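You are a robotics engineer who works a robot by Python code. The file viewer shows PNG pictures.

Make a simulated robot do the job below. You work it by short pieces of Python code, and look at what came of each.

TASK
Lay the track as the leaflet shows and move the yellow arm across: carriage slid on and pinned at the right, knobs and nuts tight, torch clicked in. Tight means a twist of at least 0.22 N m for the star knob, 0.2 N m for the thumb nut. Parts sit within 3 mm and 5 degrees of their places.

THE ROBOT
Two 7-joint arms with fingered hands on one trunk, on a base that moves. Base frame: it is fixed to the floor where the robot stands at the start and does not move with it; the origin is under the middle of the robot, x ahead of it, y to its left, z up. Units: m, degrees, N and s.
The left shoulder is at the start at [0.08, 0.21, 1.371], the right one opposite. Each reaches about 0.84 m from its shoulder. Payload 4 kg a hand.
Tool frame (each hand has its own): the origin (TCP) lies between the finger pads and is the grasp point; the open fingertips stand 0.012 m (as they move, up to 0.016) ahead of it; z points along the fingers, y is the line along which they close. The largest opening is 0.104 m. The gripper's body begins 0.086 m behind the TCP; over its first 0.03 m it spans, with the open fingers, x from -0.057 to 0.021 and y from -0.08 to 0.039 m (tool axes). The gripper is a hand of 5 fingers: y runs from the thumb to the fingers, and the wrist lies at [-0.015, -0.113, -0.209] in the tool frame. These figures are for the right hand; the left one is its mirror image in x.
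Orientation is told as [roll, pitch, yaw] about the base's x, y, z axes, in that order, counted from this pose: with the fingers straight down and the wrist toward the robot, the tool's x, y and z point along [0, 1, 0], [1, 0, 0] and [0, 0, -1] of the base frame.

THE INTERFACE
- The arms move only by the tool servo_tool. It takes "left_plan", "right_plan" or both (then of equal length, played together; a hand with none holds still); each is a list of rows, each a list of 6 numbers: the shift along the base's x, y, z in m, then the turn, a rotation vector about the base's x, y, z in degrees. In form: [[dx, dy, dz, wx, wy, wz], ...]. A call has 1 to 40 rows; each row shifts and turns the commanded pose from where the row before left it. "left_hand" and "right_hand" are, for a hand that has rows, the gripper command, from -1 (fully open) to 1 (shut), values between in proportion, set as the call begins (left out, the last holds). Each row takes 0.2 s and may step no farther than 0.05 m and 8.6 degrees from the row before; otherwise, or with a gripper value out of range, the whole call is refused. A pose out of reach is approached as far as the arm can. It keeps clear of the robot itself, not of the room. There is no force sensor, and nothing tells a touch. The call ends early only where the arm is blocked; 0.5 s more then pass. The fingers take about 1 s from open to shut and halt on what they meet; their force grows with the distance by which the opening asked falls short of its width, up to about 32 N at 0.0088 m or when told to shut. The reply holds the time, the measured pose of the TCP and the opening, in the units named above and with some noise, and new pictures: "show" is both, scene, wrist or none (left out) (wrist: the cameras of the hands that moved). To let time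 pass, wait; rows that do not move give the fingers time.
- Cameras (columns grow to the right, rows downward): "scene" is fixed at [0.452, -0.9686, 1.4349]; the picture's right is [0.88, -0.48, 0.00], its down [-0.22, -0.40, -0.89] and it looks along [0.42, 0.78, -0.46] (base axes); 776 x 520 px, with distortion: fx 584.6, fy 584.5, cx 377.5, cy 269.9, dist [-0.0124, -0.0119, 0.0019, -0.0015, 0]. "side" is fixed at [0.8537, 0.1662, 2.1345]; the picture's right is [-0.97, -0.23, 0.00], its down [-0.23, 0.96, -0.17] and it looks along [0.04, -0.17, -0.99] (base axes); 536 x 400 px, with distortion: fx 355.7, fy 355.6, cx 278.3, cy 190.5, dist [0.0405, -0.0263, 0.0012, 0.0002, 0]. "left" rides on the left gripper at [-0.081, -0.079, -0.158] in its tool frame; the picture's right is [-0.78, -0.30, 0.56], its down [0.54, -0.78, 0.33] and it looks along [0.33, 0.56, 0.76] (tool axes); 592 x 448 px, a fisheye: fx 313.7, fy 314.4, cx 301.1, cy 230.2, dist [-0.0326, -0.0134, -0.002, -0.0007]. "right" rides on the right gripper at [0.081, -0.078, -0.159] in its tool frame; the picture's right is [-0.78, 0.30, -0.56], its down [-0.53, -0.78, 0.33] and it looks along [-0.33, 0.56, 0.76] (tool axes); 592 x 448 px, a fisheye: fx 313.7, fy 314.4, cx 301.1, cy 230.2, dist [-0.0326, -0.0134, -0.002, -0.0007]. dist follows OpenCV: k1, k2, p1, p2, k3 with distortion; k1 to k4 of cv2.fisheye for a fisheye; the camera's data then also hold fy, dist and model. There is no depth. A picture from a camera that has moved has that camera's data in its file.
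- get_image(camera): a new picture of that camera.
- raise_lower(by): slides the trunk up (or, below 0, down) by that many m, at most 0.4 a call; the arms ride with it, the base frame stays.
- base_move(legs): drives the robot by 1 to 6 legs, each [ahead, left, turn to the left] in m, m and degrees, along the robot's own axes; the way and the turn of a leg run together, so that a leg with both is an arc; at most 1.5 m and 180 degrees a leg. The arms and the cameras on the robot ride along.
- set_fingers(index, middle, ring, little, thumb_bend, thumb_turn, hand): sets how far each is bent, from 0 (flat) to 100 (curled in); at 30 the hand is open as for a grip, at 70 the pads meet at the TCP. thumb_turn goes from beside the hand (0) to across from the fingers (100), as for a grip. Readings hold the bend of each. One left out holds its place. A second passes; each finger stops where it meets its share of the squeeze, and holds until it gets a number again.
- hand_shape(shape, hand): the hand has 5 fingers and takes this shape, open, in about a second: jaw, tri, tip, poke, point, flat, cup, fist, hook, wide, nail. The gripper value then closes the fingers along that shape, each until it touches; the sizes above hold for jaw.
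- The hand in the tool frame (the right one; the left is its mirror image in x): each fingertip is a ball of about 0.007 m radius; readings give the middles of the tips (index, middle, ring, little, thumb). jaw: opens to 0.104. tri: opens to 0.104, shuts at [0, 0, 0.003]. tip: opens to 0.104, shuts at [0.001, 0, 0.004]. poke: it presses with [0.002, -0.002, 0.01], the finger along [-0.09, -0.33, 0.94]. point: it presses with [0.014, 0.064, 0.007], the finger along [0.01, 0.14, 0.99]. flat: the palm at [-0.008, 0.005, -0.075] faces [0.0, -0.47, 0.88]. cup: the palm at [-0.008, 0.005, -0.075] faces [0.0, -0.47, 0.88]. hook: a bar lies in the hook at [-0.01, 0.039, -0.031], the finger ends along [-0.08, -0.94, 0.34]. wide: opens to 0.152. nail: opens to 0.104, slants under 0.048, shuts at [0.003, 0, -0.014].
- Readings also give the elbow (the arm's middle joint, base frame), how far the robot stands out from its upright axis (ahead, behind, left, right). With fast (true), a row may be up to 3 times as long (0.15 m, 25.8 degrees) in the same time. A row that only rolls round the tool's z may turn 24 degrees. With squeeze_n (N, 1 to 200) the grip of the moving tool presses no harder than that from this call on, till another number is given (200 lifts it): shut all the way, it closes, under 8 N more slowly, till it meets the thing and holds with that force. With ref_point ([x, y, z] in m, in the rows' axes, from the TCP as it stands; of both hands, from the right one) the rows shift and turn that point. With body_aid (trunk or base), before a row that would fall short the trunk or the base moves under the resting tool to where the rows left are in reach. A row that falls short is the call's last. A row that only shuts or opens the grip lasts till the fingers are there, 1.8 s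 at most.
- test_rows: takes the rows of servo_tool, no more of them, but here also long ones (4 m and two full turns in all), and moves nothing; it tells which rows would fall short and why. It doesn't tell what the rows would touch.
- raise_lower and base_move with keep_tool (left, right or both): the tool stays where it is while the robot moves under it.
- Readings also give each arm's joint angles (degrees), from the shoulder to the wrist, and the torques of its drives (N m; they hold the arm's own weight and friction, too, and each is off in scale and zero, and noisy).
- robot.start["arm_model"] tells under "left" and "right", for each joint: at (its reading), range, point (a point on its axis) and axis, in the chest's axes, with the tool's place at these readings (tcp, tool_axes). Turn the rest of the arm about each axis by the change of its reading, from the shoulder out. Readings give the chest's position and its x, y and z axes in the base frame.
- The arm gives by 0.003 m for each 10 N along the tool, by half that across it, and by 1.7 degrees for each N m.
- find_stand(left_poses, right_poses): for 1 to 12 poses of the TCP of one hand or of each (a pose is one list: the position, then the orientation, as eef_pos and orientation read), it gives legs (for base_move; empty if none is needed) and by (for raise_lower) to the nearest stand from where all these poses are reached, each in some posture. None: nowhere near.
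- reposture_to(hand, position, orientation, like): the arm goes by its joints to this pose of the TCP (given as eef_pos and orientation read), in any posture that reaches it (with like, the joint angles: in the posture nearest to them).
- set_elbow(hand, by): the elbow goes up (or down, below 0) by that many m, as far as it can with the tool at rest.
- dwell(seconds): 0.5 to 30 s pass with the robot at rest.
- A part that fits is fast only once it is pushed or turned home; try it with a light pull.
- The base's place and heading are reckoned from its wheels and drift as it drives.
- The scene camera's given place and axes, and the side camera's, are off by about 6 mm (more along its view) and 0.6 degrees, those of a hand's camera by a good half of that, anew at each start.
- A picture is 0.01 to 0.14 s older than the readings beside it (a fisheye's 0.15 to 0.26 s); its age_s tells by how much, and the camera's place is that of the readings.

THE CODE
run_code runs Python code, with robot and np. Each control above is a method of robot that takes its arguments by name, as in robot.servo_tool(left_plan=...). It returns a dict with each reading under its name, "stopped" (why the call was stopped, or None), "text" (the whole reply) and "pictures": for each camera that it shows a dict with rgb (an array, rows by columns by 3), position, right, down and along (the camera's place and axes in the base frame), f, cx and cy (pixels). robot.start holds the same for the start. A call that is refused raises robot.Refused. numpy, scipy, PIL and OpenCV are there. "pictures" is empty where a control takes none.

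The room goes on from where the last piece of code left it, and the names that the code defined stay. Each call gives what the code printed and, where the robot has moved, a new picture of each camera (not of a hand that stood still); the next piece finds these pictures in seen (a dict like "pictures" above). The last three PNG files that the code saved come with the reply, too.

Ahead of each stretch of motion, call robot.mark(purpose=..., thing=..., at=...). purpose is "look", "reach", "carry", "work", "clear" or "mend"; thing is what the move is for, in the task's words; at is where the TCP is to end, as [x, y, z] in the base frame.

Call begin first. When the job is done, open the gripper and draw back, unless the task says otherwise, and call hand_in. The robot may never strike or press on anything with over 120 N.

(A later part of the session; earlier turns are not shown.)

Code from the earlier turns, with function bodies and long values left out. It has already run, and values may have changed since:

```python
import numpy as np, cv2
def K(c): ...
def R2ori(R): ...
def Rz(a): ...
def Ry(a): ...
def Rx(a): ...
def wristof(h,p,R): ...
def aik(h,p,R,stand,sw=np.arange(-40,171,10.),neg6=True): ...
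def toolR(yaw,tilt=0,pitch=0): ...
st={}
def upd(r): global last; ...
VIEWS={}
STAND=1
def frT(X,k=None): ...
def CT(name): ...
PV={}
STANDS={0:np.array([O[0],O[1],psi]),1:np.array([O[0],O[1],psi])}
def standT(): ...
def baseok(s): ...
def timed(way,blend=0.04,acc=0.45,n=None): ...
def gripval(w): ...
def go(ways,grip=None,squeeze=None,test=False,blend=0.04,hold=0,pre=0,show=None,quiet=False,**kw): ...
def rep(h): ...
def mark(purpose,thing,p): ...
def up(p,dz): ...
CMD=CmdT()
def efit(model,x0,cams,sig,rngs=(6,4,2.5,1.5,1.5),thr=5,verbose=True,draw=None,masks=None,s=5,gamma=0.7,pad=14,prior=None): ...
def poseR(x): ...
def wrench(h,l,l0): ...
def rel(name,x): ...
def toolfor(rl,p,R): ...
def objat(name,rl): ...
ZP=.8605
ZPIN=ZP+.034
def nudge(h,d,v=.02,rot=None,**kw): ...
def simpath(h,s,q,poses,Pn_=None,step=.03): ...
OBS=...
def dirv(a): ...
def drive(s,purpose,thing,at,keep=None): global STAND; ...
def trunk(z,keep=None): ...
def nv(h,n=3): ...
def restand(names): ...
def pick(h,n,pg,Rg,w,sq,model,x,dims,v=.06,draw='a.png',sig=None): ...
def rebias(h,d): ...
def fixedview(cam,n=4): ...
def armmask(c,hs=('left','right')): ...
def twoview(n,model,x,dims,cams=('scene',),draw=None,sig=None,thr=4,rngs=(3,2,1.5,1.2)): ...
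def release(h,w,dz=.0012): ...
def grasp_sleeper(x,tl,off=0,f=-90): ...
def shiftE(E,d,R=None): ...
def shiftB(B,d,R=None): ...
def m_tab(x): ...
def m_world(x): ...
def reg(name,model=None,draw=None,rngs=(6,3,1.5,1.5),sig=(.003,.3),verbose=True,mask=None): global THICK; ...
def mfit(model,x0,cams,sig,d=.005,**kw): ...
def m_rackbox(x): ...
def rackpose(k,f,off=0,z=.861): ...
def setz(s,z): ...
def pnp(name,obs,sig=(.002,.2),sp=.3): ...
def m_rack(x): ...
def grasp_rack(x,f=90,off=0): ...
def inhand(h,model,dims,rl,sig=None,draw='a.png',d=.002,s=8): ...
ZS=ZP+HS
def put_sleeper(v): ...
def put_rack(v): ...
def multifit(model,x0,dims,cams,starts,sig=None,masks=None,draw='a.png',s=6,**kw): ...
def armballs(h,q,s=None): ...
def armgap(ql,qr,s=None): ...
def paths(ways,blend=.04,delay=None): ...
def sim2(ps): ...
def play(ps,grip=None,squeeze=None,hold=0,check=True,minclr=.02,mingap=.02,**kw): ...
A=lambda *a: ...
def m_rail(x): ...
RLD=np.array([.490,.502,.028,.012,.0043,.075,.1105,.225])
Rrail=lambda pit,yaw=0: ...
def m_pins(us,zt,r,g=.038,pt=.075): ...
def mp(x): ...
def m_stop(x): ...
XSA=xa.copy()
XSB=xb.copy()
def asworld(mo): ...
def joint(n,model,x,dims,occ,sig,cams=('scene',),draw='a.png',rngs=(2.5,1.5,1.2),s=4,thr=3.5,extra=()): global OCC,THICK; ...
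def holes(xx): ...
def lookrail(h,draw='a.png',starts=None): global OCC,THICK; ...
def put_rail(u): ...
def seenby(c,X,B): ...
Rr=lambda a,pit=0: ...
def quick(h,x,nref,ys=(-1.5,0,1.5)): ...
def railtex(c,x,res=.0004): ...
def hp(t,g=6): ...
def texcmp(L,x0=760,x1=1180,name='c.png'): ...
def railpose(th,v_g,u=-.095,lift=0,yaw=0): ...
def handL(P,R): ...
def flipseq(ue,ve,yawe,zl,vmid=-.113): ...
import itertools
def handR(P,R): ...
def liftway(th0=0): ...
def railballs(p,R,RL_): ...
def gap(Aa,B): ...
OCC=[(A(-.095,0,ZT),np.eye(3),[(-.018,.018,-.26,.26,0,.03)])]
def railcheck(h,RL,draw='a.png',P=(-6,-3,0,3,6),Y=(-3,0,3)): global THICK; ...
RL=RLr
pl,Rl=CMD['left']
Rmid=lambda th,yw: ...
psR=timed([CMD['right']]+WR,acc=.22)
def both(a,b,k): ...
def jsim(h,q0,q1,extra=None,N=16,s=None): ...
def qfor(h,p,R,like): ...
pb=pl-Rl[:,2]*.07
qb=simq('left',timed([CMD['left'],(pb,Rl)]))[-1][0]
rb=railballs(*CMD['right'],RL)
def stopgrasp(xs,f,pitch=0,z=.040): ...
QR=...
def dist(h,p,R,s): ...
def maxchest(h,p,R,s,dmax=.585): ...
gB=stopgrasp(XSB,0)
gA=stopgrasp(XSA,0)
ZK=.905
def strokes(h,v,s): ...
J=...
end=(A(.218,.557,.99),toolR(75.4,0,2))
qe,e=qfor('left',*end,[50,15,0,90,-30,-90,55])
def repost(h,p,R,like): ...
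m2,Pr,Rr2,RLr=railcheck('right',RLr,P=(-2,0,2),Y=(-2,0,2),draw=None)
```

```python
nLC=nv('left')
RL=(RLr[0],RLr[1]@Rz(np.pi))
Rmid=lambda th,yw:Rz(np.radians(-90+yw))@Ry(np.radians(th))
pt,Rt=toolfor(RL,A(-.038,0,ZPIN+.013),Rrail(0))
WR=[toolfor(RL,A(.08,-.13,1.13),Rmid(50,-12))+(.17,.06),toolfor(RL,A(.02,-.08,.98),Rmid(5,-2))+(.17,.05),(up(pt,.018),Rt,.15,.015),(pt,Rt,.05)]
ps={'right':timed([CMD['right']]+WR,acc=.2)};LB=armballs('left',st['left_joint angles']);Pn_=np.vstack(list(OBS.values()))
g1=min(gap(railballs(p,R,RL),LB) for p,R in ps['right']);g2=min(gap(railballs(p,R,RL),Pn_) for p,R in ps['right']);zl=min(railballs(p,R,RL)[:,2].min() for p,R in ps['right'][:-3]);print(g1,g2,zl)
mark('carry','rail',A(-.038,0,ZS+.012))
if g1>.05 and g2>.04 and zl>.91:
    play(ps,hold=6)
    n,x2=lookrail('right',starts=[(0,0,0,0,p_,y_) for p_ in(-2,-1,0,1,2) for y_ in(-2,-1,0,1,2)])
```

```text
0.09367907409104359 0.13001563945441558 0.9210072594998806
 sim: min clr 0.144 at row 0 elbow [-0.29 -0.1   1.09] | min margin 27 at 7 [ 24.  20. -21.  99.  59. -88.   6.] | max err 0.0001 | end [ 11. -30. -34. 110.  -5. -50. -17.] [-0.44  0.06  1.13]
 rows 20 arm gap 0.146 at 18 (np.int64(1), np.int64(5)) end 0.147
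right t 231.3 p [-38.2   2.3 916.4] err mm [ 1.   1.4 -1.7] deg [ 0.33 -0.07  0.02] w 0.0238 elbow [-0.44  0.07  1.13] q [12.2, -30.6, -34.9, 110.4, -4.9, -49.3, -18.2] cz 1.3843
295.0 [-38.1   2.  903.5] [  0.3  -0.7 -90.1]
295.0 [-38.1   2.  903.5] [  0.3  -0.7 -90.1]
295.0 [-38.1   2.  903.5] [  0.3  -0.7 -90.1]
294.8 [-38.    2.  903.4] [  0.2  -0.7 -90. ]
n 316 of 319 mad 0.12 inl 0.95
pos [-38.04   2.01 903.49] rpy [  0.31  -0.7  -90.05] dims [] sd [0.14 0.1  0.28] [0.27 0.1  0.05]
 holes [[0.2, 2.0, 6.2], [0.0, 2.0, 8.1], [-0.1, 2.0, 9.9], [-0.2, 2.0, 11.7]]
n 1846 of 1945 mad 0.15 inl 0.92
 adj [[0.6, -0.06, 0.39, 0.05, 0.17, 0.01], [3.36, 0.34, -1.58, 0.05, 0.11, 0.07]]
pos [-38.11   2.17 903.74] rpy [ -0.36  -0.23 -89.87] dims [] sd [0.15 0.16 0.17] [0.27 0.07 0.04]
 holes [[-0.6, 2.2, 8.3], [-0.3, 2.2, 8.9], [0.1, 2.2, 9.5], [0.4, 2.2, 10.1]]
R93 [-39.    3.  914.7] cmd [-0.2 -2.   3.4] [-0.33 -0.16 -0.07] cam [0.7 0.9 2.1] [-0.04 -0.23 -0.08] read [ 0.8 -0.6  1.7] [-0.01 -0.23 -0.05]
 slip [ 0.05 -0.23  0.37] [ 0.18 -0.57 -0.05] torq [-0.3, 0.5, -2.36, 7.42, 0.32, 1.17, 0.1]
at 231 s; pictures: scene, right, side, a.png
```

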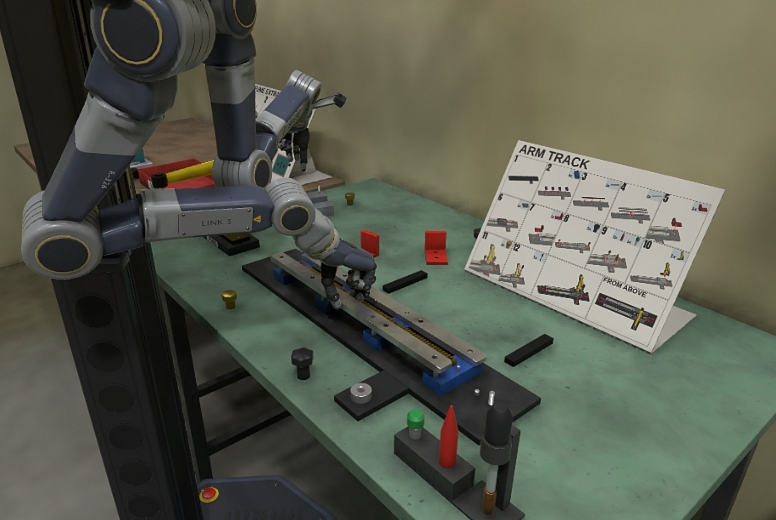

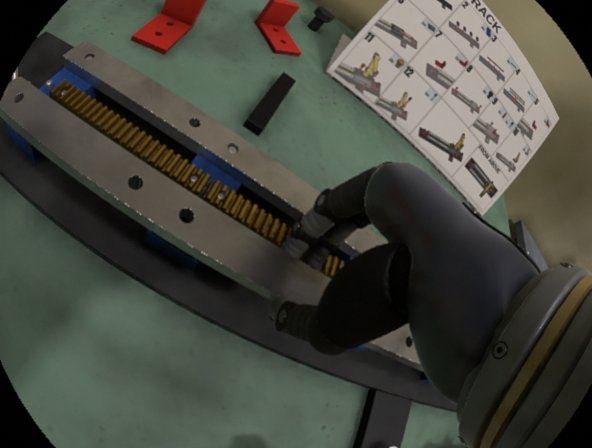

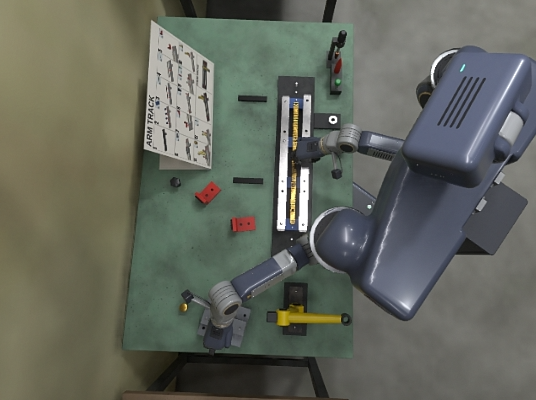

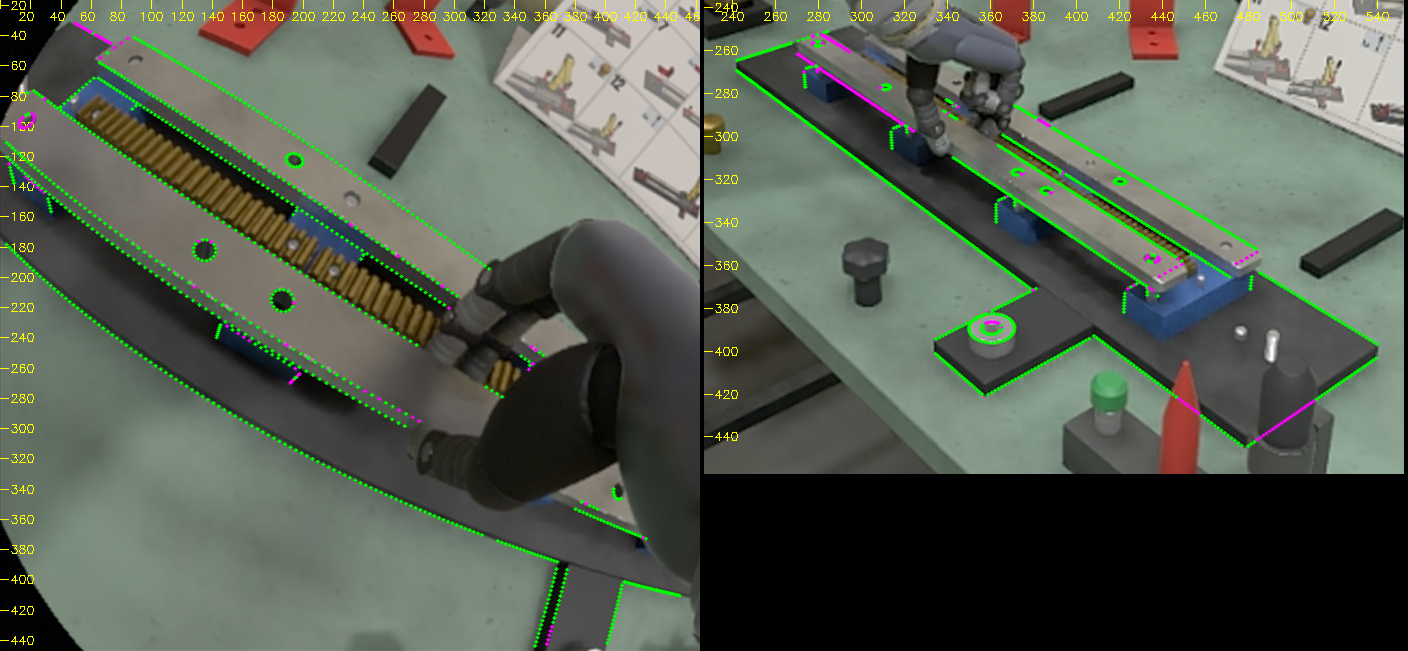

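```python
RL=rel(n,x2)
nudge('right',[0,-2.0,-4.5],v=.012,hold=6)
n,x2=lookrail('right')
```

```text
right t 233.2 p [-40.1  -0.5 911.4] err mm [-1.   0.6 -2.2] deg [ 0.33 -0.07  0.02] w 0.0238 elbow [-0.44  0.07  1.14] q [11.9, -30.4, -34.0, 109.6, -4.0, -48.5, -18.8] cz 1.3843
309.3 [-38.   -0.5 899.6] [  0.2  -0.4 -90.8]
308.7 [-38.   -0.5 899.6] [  0.2  -0.4 -90.8]
308.7 [-38.   -0.5 899.6] [  0.2  -0.4 -90.8]
308.7 [-38.   -0.5 899.6] [  0.2  -0.4 -90.8]
n 327 of 331 mad 0.1 inl 0.96
pos [-38.01  -0.51 899.6 ] rpy [  0.23  -0.37 -90.84] dims [] sd [0.11 0.09 0.19] [0.25 0.08 0.04]
 holes [[3.3, -0.5, 3.7], [1.1, -0.5, 4.6], [-1.1, -0.5, 5.6], [-3.3, -0.5, 6.5]]
n 1856 of 1926 mad 0.1 inl 0.96
 adj [[-0.07, 0.1, -0.04, -0.01, -0.02, -0.01], [3.19, -0.17, -1.86, 0.1, 0.11, 0.07]]
pos [-38.26  -0.49 900.11] rpy [  0.21  -0.58 -90.93] dims [] sd [0.14 0.15 0.17] [0.25 0.05 0.03]
 holes [[3.4, -0.5, 3.3], [1.0, -0.5, 4.9], [-1.5, -0.5, 6.4], [-3.9, -0.4, 7.9]]
R94 [-39.2   0.3 911. ] cmd [ 0.  -1.4  2.6] [-0.27  0.06 -0.05] cam [-0.8  1.4  2.8] [-0.07  0.02  0.02] read [-0.9 -0.8  0.4] [ 0.05 -0.01 -0.03]
 slip [ 0.02 -0.   -0.13] [-0.37 -0.29  1.03] torq [-0.56, 0.2, -2.1, 7.42, 0.32, 1.21, 0.1]
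at 233 s; pictures: scene, right, side, a.png
```

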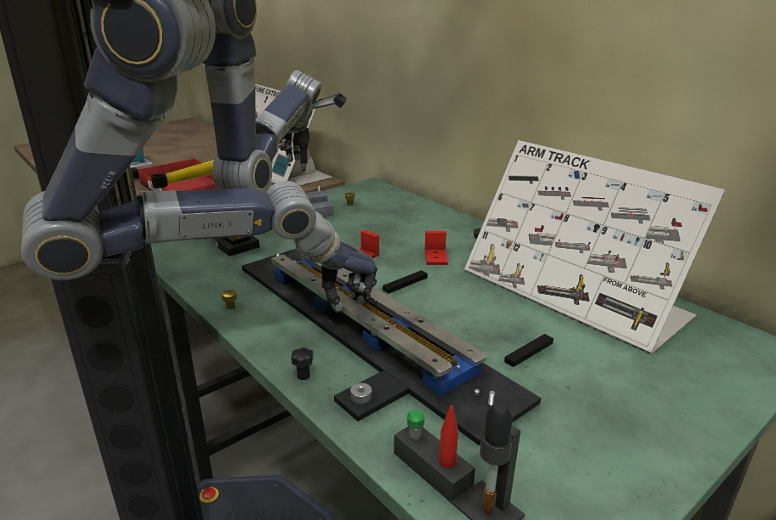

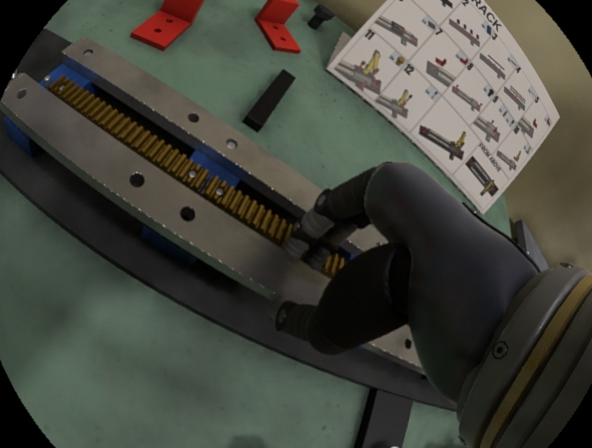

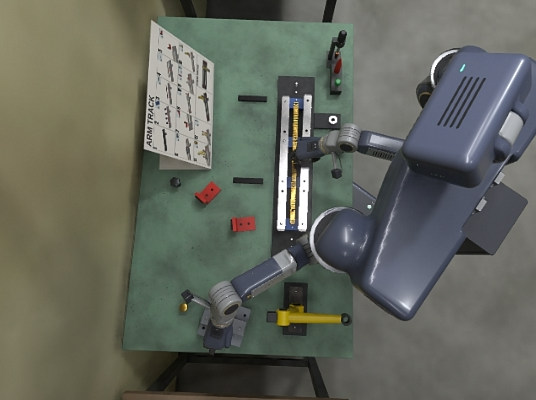

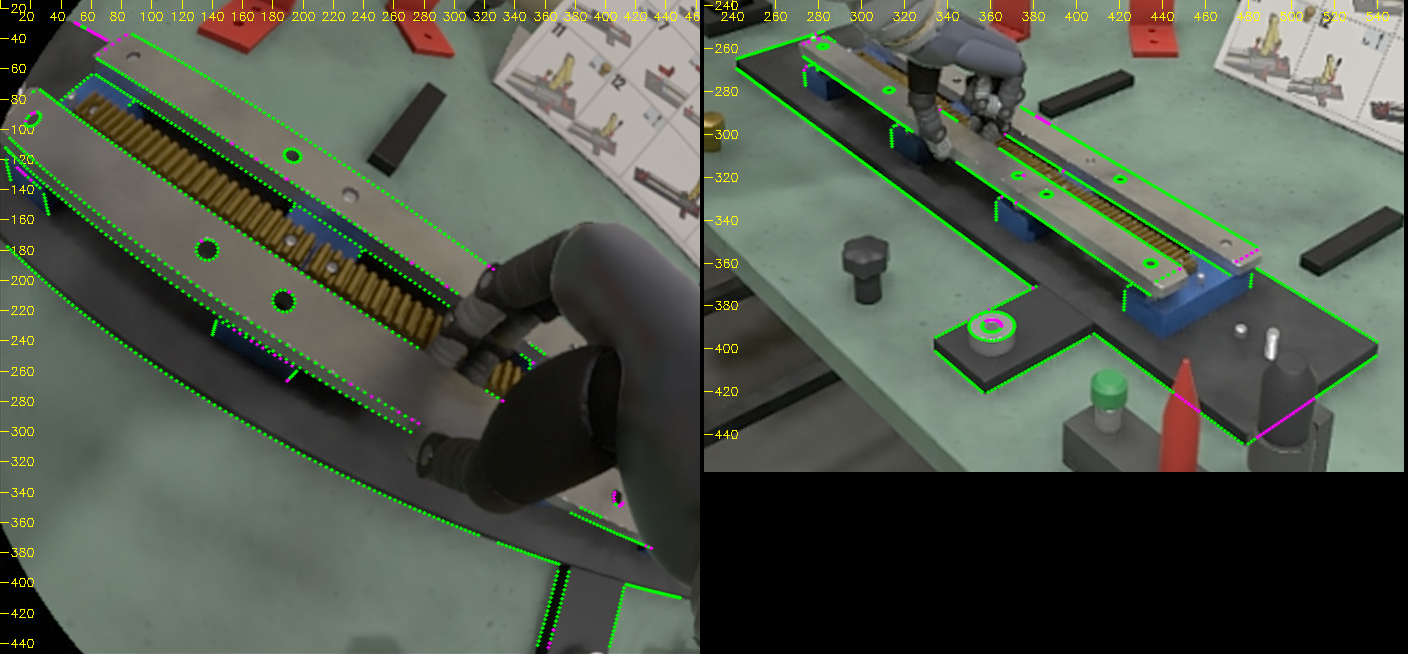

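```python
xx=x2;THICK=.012
for i in range(3):
    upd(robot.dwell(seconds=.5));xx=quick('right',xx,n,ys=(-.8,0,.8))
```

```text
233.7 313 [-38.   -0.5 899.6] [  0.28  -0.36 -90.93] [[0.0086, 0.018, 0.0037], [-0.0082, 0.019, 0.0032]] [-0.001, -0.0192, 0.0022]
234.2 312 [-38.   -0.5 899.6] [  0.37  -0.59 -90.88] [[0.0086, 0.018, 0.0037], [-0.0082, 0.019, 0.0032]] [-0.001, -0.0192, 0.0022]
234.7 88 [-38.9  -1.3 899.1] [  2.54   0.09 -89.98] [[0.0085, 0.0179, 0.0027], [-0.009, 0.0192, 0.0026]] [-0.0013, -0.0197, 0.0018]
at 235 s; pictures: scene, side
```

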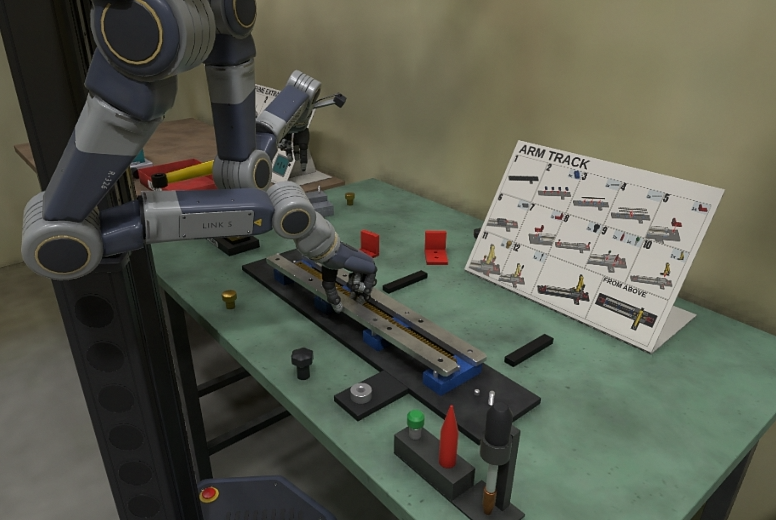

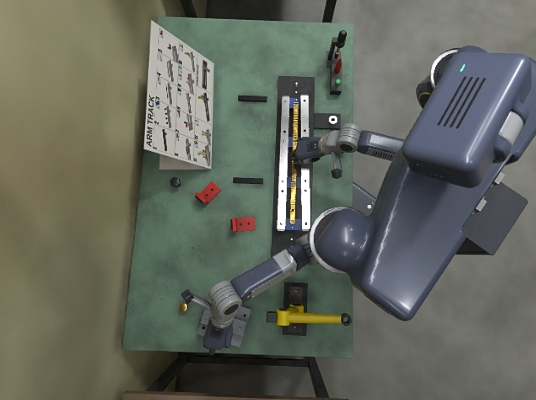

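```python
def quick(h,x,nref,ys=(-3,-2,-1,0,1,2,3,4),ps_=(0,)):
    m=nv(h,2);PV[m]=PV[nref].copy();c=CT(nref);c['rgb']=VIEWS[m]['rgb'];best=None
    for y_ in ys:
      for p_ in ps_:
        try: xx,sd=efit(m_rail,np.r_[x[:3],0,x[4]+np.radians(p_),np.radians(-90+y_),RLD],[c],[.002]*3+[.02,.03,.03]+[0]*8,verbose=False,rngs=(6,3,1.5))
        except Exception: continue
        if best is None or LASTINL>best[0]: best=(LASTINL,xx)
    xx=best[1];print(st['t'],round(best[0]),(xx[:3]*1000).round(1),np.degrees(xx[3:6]).round(2),st[h+'_fingertips'][:2],st[h+'_fingertips'][4]);return xx
xx=quick('right',x2,n)
for i in range(2):
    upd(robot.dwell(seconds=.5));xx=quick('right',x2,n)
holes(xx)
```

```text
234.7 266 [-38.3  -1.1 900.3] [  0.61   0.97 -87.9 ] [[0.0085, 0.0179, 0.0027], [-0.009, 0.0192, 0.0026]] [-0.0013, -0.0197, 0.0018]
235.2 274 [-38.3  -1.  900.2] [  0.82   0.59 -88.27] [[0.0085, 0.0179, 0.0027], [-0.009, 0.0192, 0.0026]] [-0.0013, -0.0197, 0.0018]
235.8 278 [-38.4  -1.1 900.5] [  0.98  -0.04 -88.38] [[0.0085, 0.0179, 0.0027], [-0.009, 0.0192, 0.0026]] [-0.0013, -0.0197, 0.0018]
 holes [[-6.8, -1.2, 5.8], [-2.5, -1.1, 6.0], [1.7, -1.1, 6.1], [6.0, -1.0, 6.2]]
at 236 s; pictures: scene, side
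```

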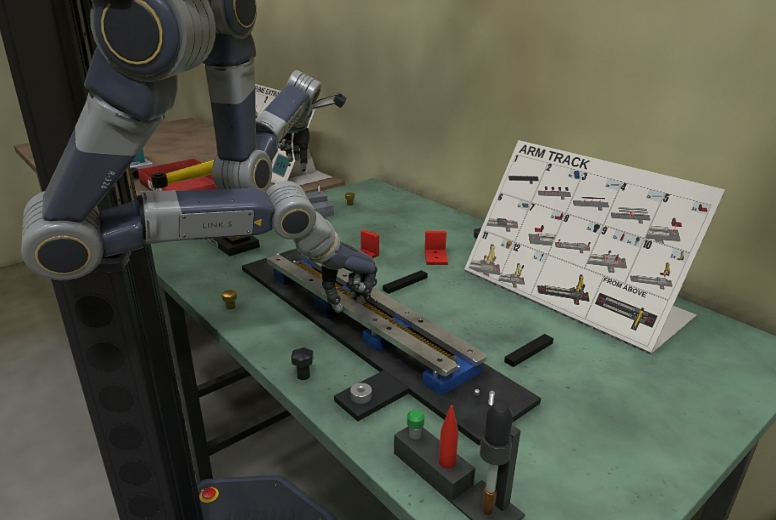

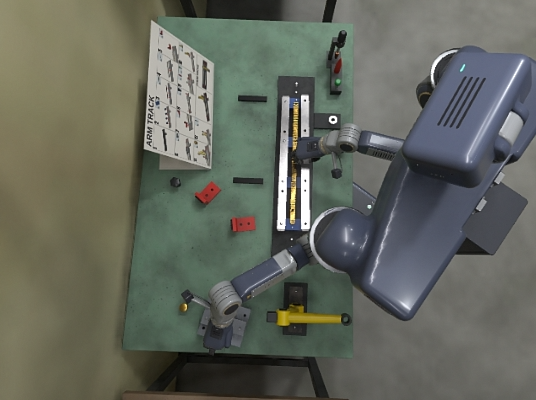

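```python
p,R=CMD['right'];Rt_=Rx(np.radians(-2.2))@R
go({'right':[(p+[.0042,.0011,-.0025],Rt_,.014,.001),(p+[.0080,.0011,-.0028],Rt_,.004)]},hold=2)
def state(h,xprev,draw='a.png',ys=(-3,-2,-1,0,1,2,3),ps_=(-2,-1,0)):
    global OCC,THICK
    n=nv(h);x0=objat(n,RL);OCC=[(x0[:3],poseR(x0),[(-.252,.252,-.028,.028,-.008,.02)])];reg(n,verbose=False);THICK=.012
    x0[3:6]=[0,0,-np.pi/2]
    x=multifit(m_rail,x0,RLD,[CT(n)],[(0,0,0,0,p_,y_) for p_ in ps_ for y_ in ys],sig=[.002]*3+[.02,.03,.03],draw=draw,s=3);holes(x);return n,x
n,x=state('right',xx)
```

```text
right t 238.2 p [-32.3   0.7 909.2] err mm [-1.1  0.7 -1.6] deg [ 0.03 -0.02 -0.08] w 0.0241 elbow [-0.44  0.07  1.13] q [13.5, -29.7, -37.4, 108.1, -9.2, -47.7, -15.9] cz 1.3843
317.8 [-30.5  -0.2 896.5] [  0.8  -0.8 -91.9]
317.8 [-30.5  -0.2 896.5] [  0.8  -0.8 -91.9]
317.8 [-30.5  -0.2 896.5] [  0.8  -0.8 -91.9]
317.8 [-30.5  -0.2 896.5] [  0.8  -0.8 -91.9]
n 332 of 341 mad 0.09 inl 0.97
pos [-30.46  -0.25 896.51] rpy [  0.85  -0.77 -91.94] dims [] sd [0.1  0.09 0.16] [0.24 0.07 0.03]
 holes [[15.2, -0.4, -1.0], [10.1, -0.3, 1.0], [5.0, -0.2, 3.0], [-0.1, -0.1, 5.0]]
at 238 s; pictures: scene, right, side, a.png
```

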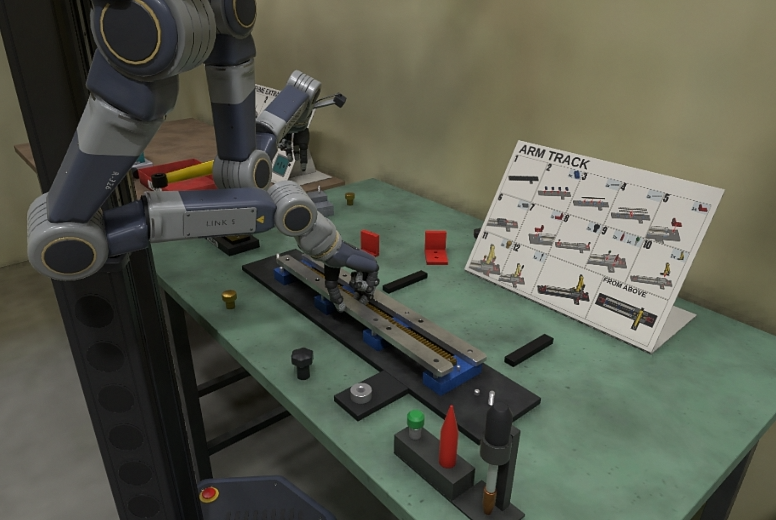

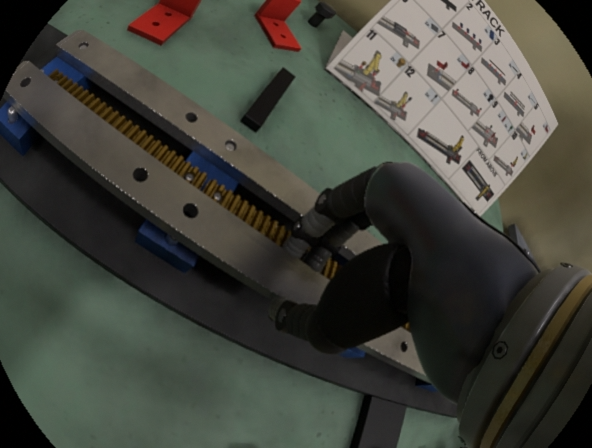

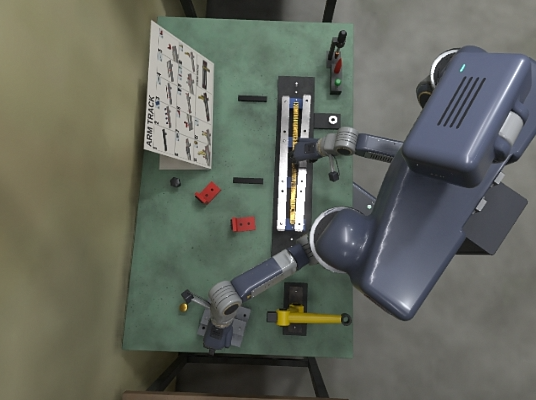

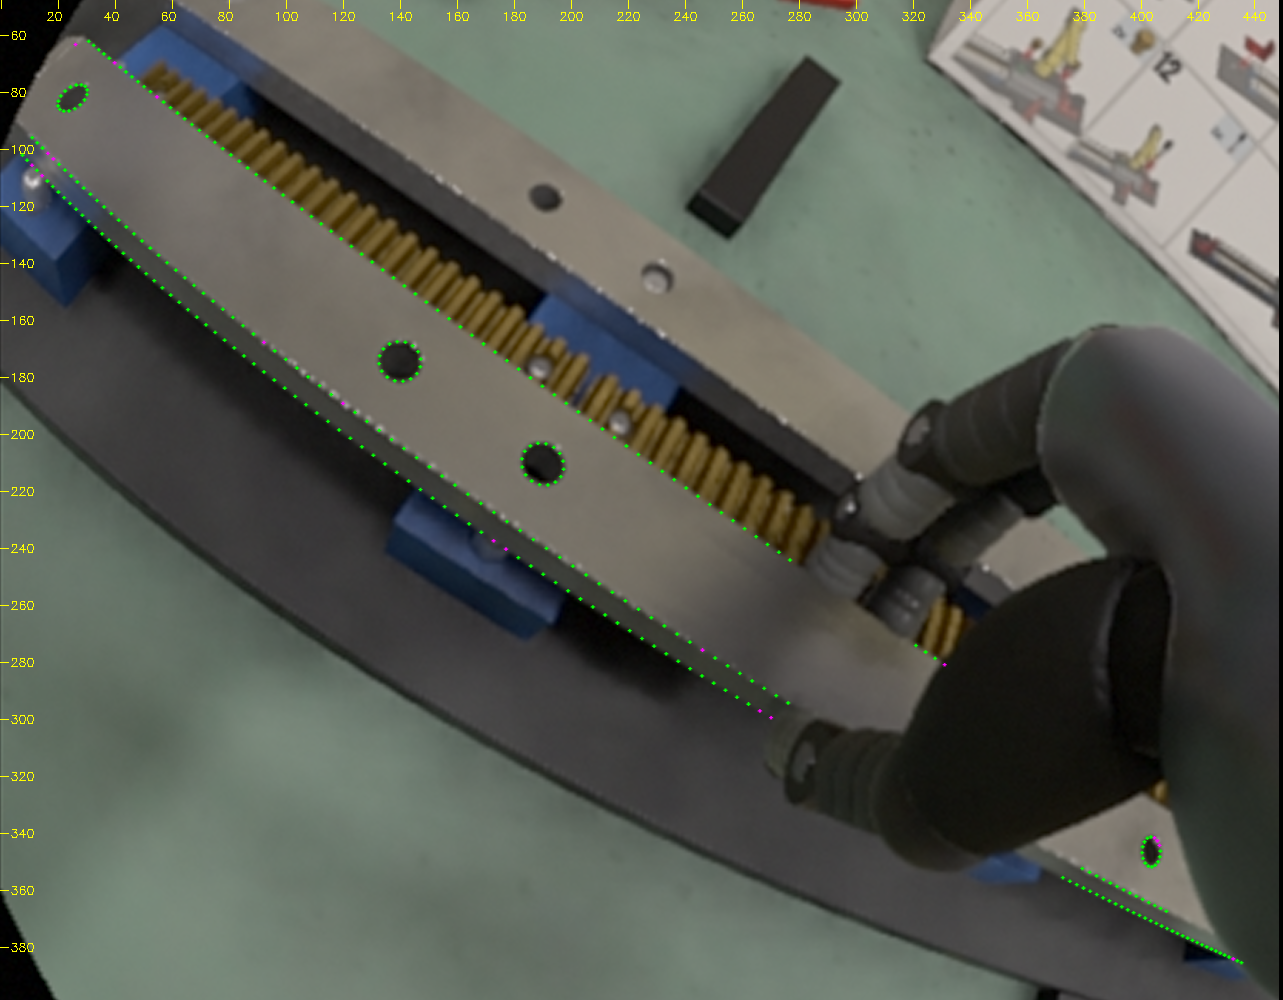

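```python
p,R=CMD['right'];Rt_=Rz(np.radians(1.3))@R
go({'right':[(p+[-.0072,.0002,0],Rt_,.014,.001),(p+[-.0112,.0002,0],Rt_,.005)]},hold=2)
n,x=state('right',x)
```

```text
right t 240.1 p [-42.7   0.  909.6] err mm [-0.3 -0.2 -1.2] deg [ 0.03  0.18 -0.18] w 0.0236 elbow [-0.45  0.07  1.14] q [11.4, -31.3, -34.6, 109.4, -7.3, -47.3, -18.6] cz 1.3843
310.7 [-41.2  -0.9 896.9] [  0.5  -1.8 -90.6]
309.9 [-41.2  -0.9 896.9] [  0.5  -1.8 -90.6]
309.9 [-41.2  -0.9 896.9] [  0.5  -1.8 -90.6]
309.9 [-41.2  -0.9 896.9] [  0.5  -1.8 -90.6]
n 332 of 339 mad 0.12 inl 0.94
pos [-41.22  -0.87 896.93] rpy [  0.53  -1.77 -90.62] dims [] sd [0.1  0.1  0.17] [0.26 0.08 0.04]
 holes [[-0.8, -1.0, -4.5], [-2.4, -0.9, 0.1], [-4.0, -0.8, 4.7], [-5.6, -0.7, 9.4]]
at 240 s; pictures: scene, right, side, a.png
```

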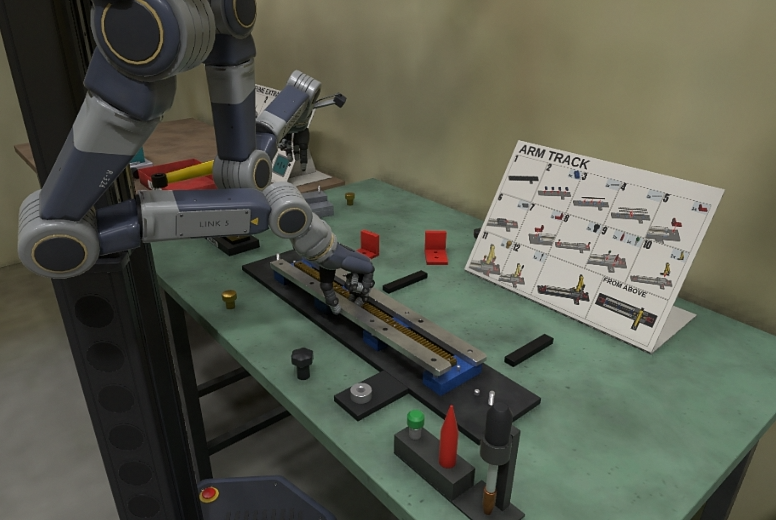

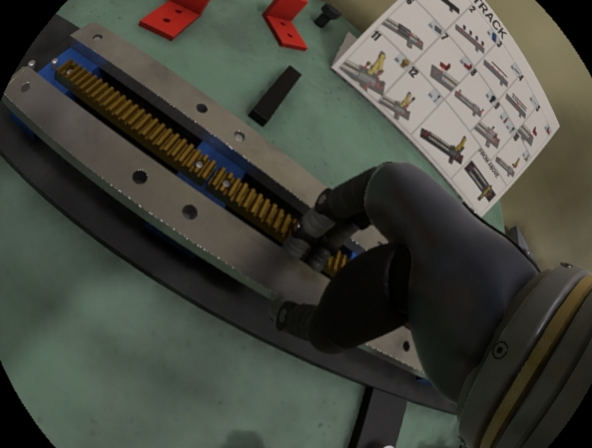

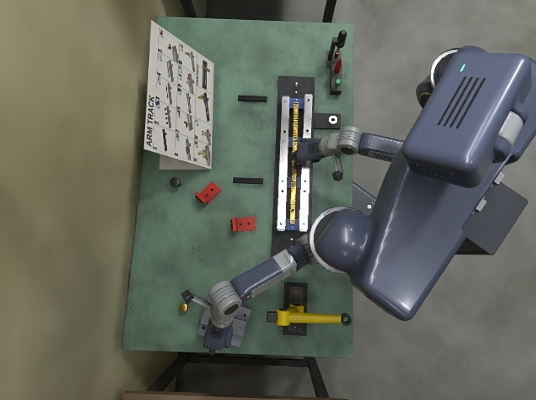

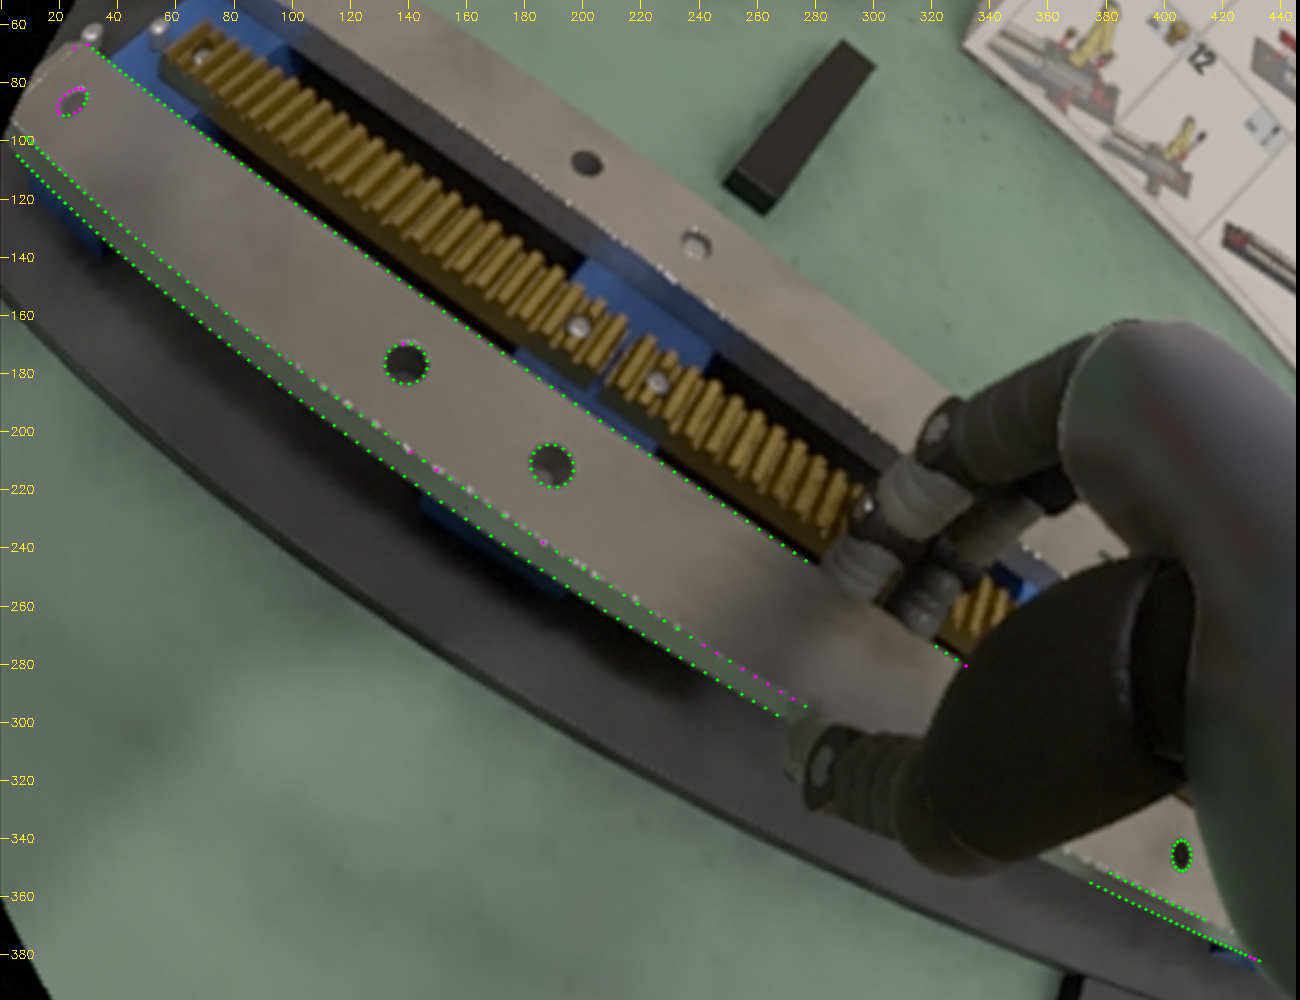

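```python
p,R=CMD['right']
go({'right':[(p+[.0029,.0006,0],R,.008,.0005),(p+[.0030,.0007,-.005],Rx(np.radians(.8))@R,.007)]},hold=2)
n,x=state('right',x,ys=(-1,0,1))
```

```text
right t 241.8 p [-40.2   0.8 903.9] err mm [-0.8 -0.1 -1.9] deg [-0.37 -0.12 -0.38] w 0.0236 elbow [-0.44  0.07  1.13] q [11.4, -30.7, -34.4, 108.1, -6.5, -46.4, -18.6] cz 1.3843
310.7 [-38.5   0.  891.9] [  0.8  -0.5 -89.9]
310.6 [-38.5   0.  891.9] [  0.8  -0.5 -89.9]
309.7 [-38.5   0.  891.9] [  0.8  -0.6 -90. ]
309.7 [-38.5   0.  891.9] [  0.8  -0.5 -90. ]
n 326 of 336 mad 0.12 inl 0.96
pos [-38.45   0.   891.8 ] rpy [  0.85  -0.53 -89.94] dims [] sd [0.1  0.09 0.18] [0.26 0.08 0.04]
 holes [[-0.7, -0.0, -4.8], [-0.5, 0.0, -3.4], [-0.4, 0.0, -2.0], [-0.2, 0.0, -0.6]]
at 242 s; pictures: scene, right, side, a.png
```

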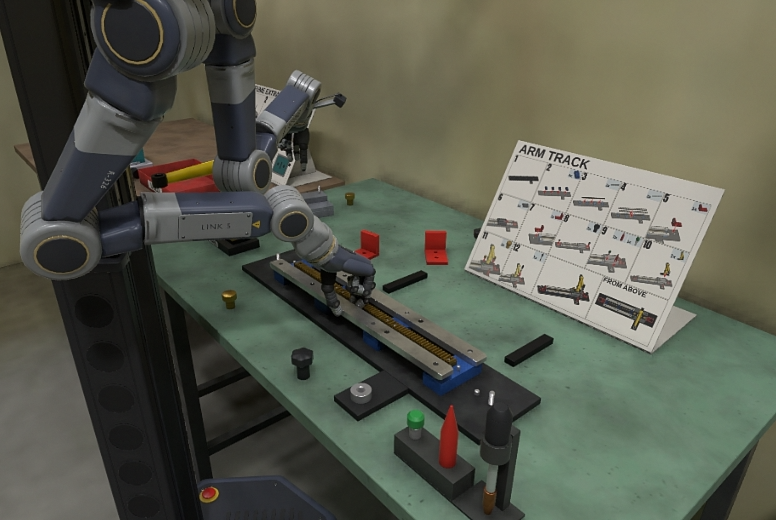

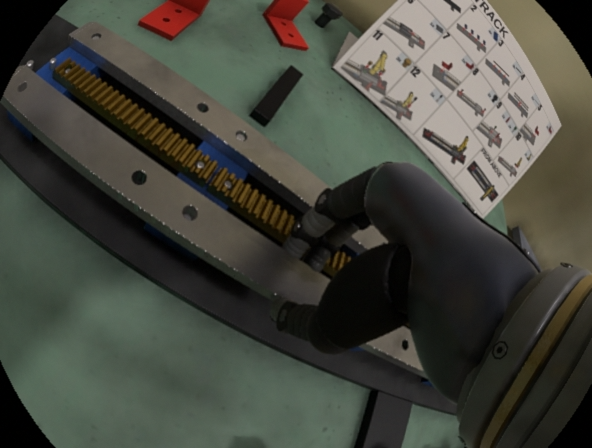

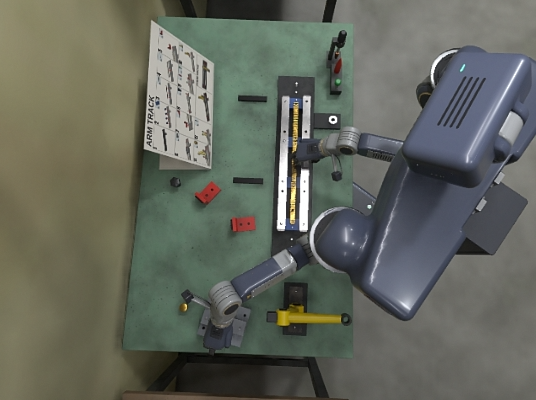

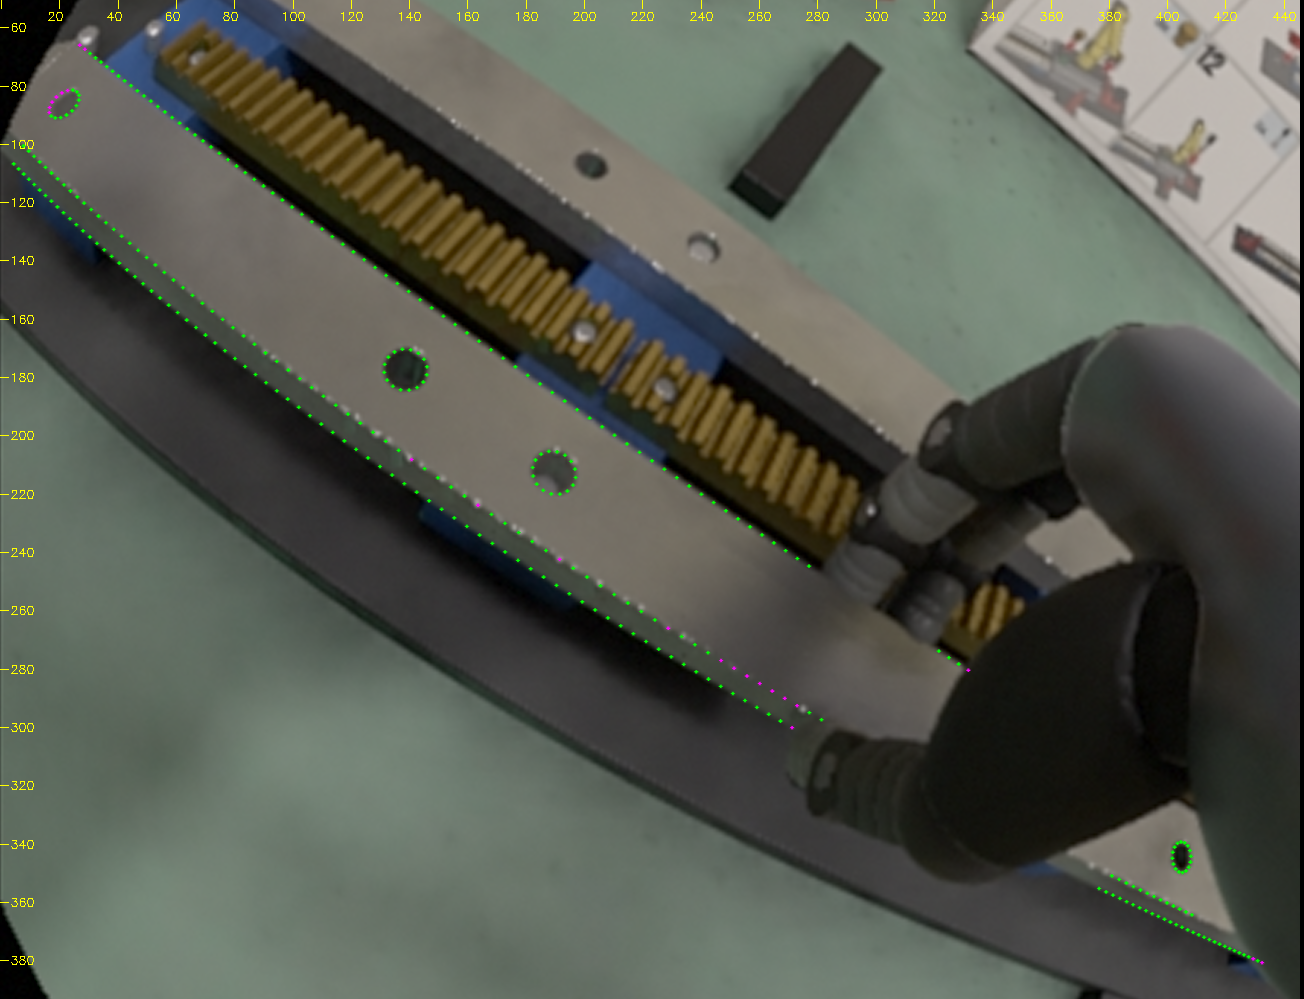

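```python
log0=dict(st)
nudge('right',[.2,0,-9.0],v=.014,rot=[.6,0,0],hold=2)
n,x=state('right',x,ys=(-.5,0,.5),ps_=(-1,0,1));print(wrench('right',st,log0)[0].round(1),st['right_fingertips'])
```

```text
right t 243.1 p [-39.6   0.8 897.9] err mm [-0.4 -0.1  1.1] deg [-0.27 -0.41 -0.28] w 0.0236 elbow [-0.45  0.06  1.13] q [11.0, -30.4, -33.4, 106.9, -4.8, -45.2, -19.2] cz 1.3844
311.9 [-38.5  -0.  886. ] [  1.3  -0.5 -90. ]
311.9 [-38.5  -0.  886. ] [  1.3  -0.5 -90. ]
311.9 [-38.5  -0.  886. ] [  1.3  -0.5 -90. ]
311.9 [-38.5  -0.  886. ] [  1.3  -0.5 -90. ]
n 329 of 334 mad 0.11 inl 0.96
pos [-38.48  -0.01 885.97] rpy [  1.44  -0.53 -90.  ] dims [] sd [0.11 0.1  0.19] [0.26 0.09 0.04]
 holes [[-0.5, -0.0, -10.6], [-0.5, -0.0, -9.2], [-0.5, -0.0, -7.8], [-0.5, 0.0, -6.4]]
[1.6 0.2 6.9] [[0.008, 0.0181, 0.0044], [-0.0087, 0.0178, 0.0028], [-0.0256, -0.0044, -0.0665], [-0.0369, -0.0054, -0.0706], [-0.0014, -0.0197, 0.0037]]
at 243 s; pictures: scene, right, side, a.png
```

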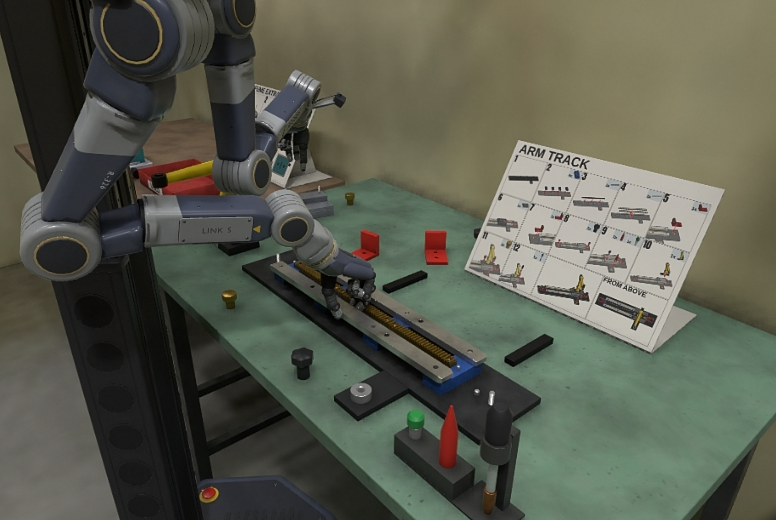

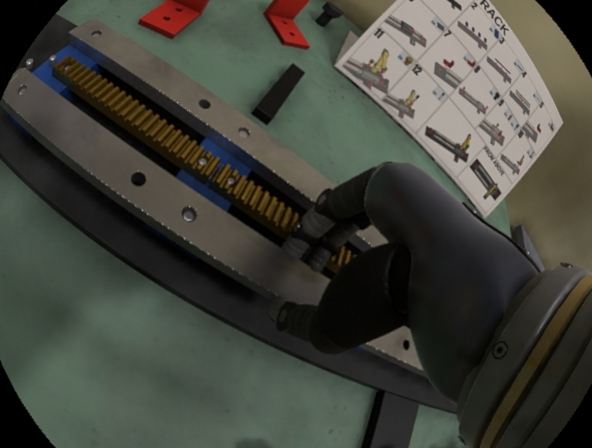

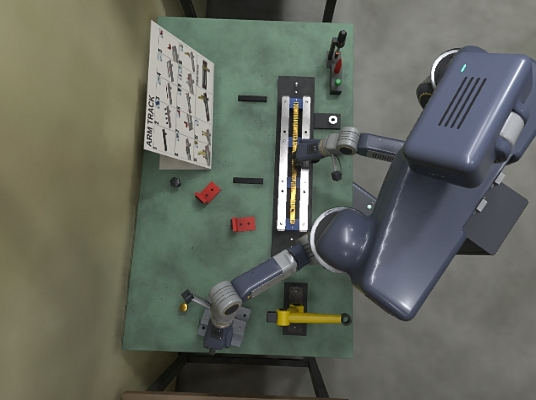

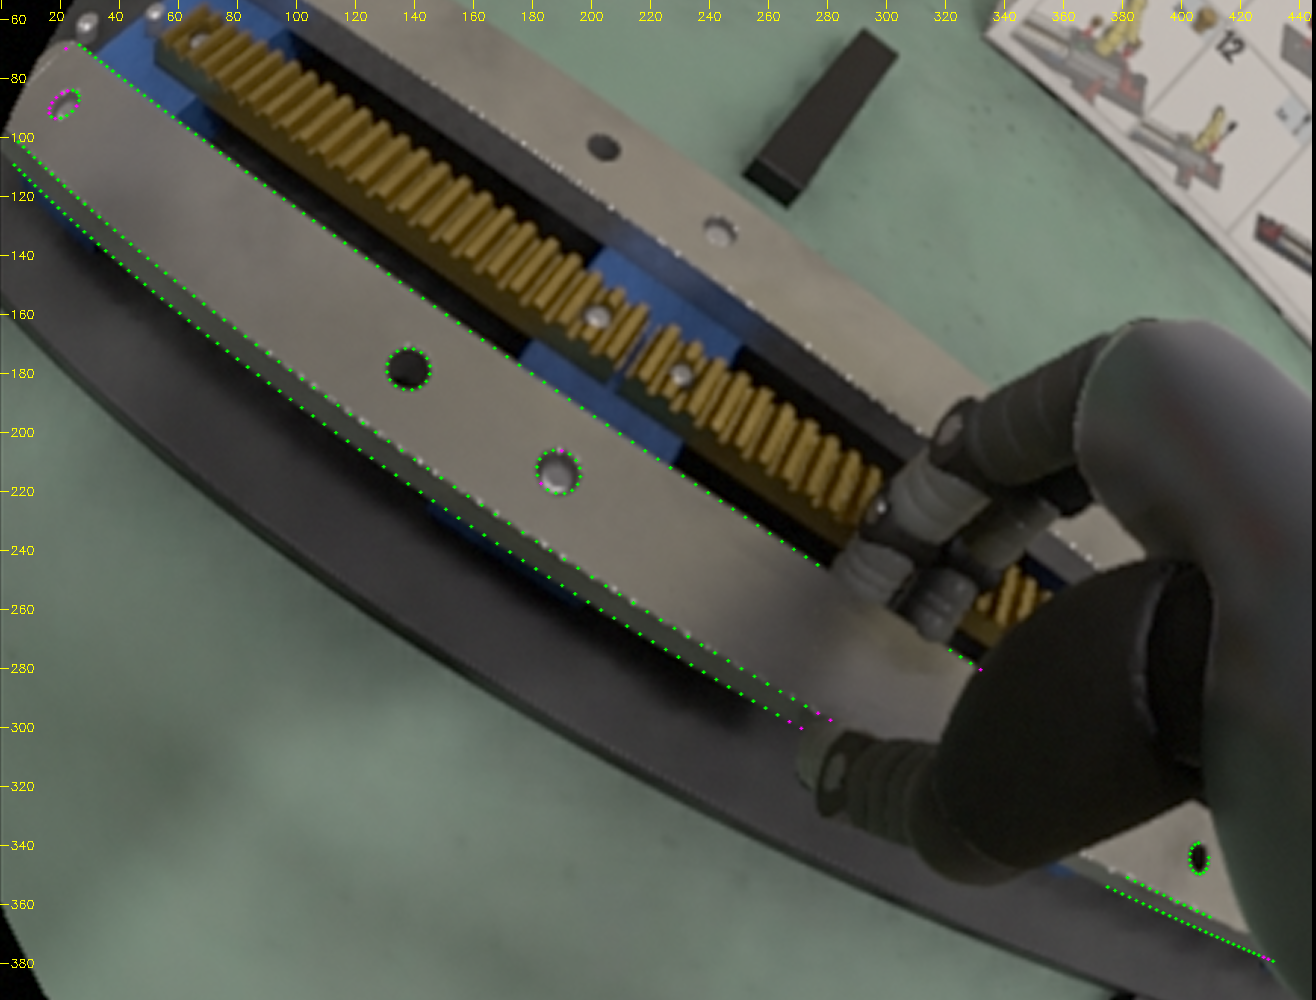

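```python
mark('clear','rail',up(CMD['right'][0],.06))
p,R=CMD['right'];go({'right':[(p+[-.0022,0,.0045],R,.025)]},grip={'right':gripval(.033)},squeeze=200,hold=3)
RL=rel(n,x);n,x=state('right',x,ys=(-.5,0,.5),ps_=(-1,0,1))
x2=joint(n,m_rail,np.r_[-.038,0,ZS,0,0,-np.pi/2,RLD],RLD,None,[.002]*3+[.02,.03,.03]);holes(x2);print(st['right_fingertips'])
```

```text
right t 244.8 p [-41.9   1.5 899.2] err mm [-0.5  0.6 -2.1] deg [-0.17  0.09 -0.28] w 0.0318 elbow [-0.45  0.06  1.13] q [10.8, -30.6, -33.2, 107.6, -4.8, -46.0, -19.3] cz 1.3838
325.9 [-39.1  -0.2 884.6] [  0.7  -0.4 -90.2]
324.9 [-39.1  -0.2 884.6] [  0.7  -0.4 -90.2]
324.9 [-39.1  -0.2 884.6] [  0.7  -0.4 -90.2]
318.6 [-38.7  -0.1 883.5] [  0.6   0.1 -89.9]
n 336 of 350 mad 0.1 inl 0.98
pos [-39.01  -0.23 884.33] rpy [  0.78  -0.39 -90.16] dims [] sd [0.18 0.11 0.38] [0.25 0.12 0.06]
 holes [[-0.4, -0.2, -11.7], [-0.8, -0.2, -10.7], [-1.2, -0.2, -9.7], [-1.7, -0.2, -8.6]]
n 1845 of 1906 mad 0.1 inl 0.94
 adj [[-0.0, 0.04, 0.12, 0.01, 0.02, 0.01], [3.27, -0.04, -2.1, 0.1, 0.11, 0.06]]
pos [-38.69   0.02 883.57] rpy [  0.73   0.03 -89.98] dims [] sd [0.12 0.14 0.16] [0.25 0.05 0.04]
 holes [[-0.8, 0.0, -10.8], [-0.7, 0.0, -10.9], [-0.7, 0.0, -11.0], [-0.6, 0.0, -11.0]]
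[[0.0077, 0.0217, 0.004], [-0.0088, 0.0229, 0.0037], [-0.0256, -0.0044, -0.0665], [-0.0369, -0.0054, -0.0706], [-0.0008, -0.0244, 0.0025]]
at 245 s; pictures: scene, right, side, a.png
```

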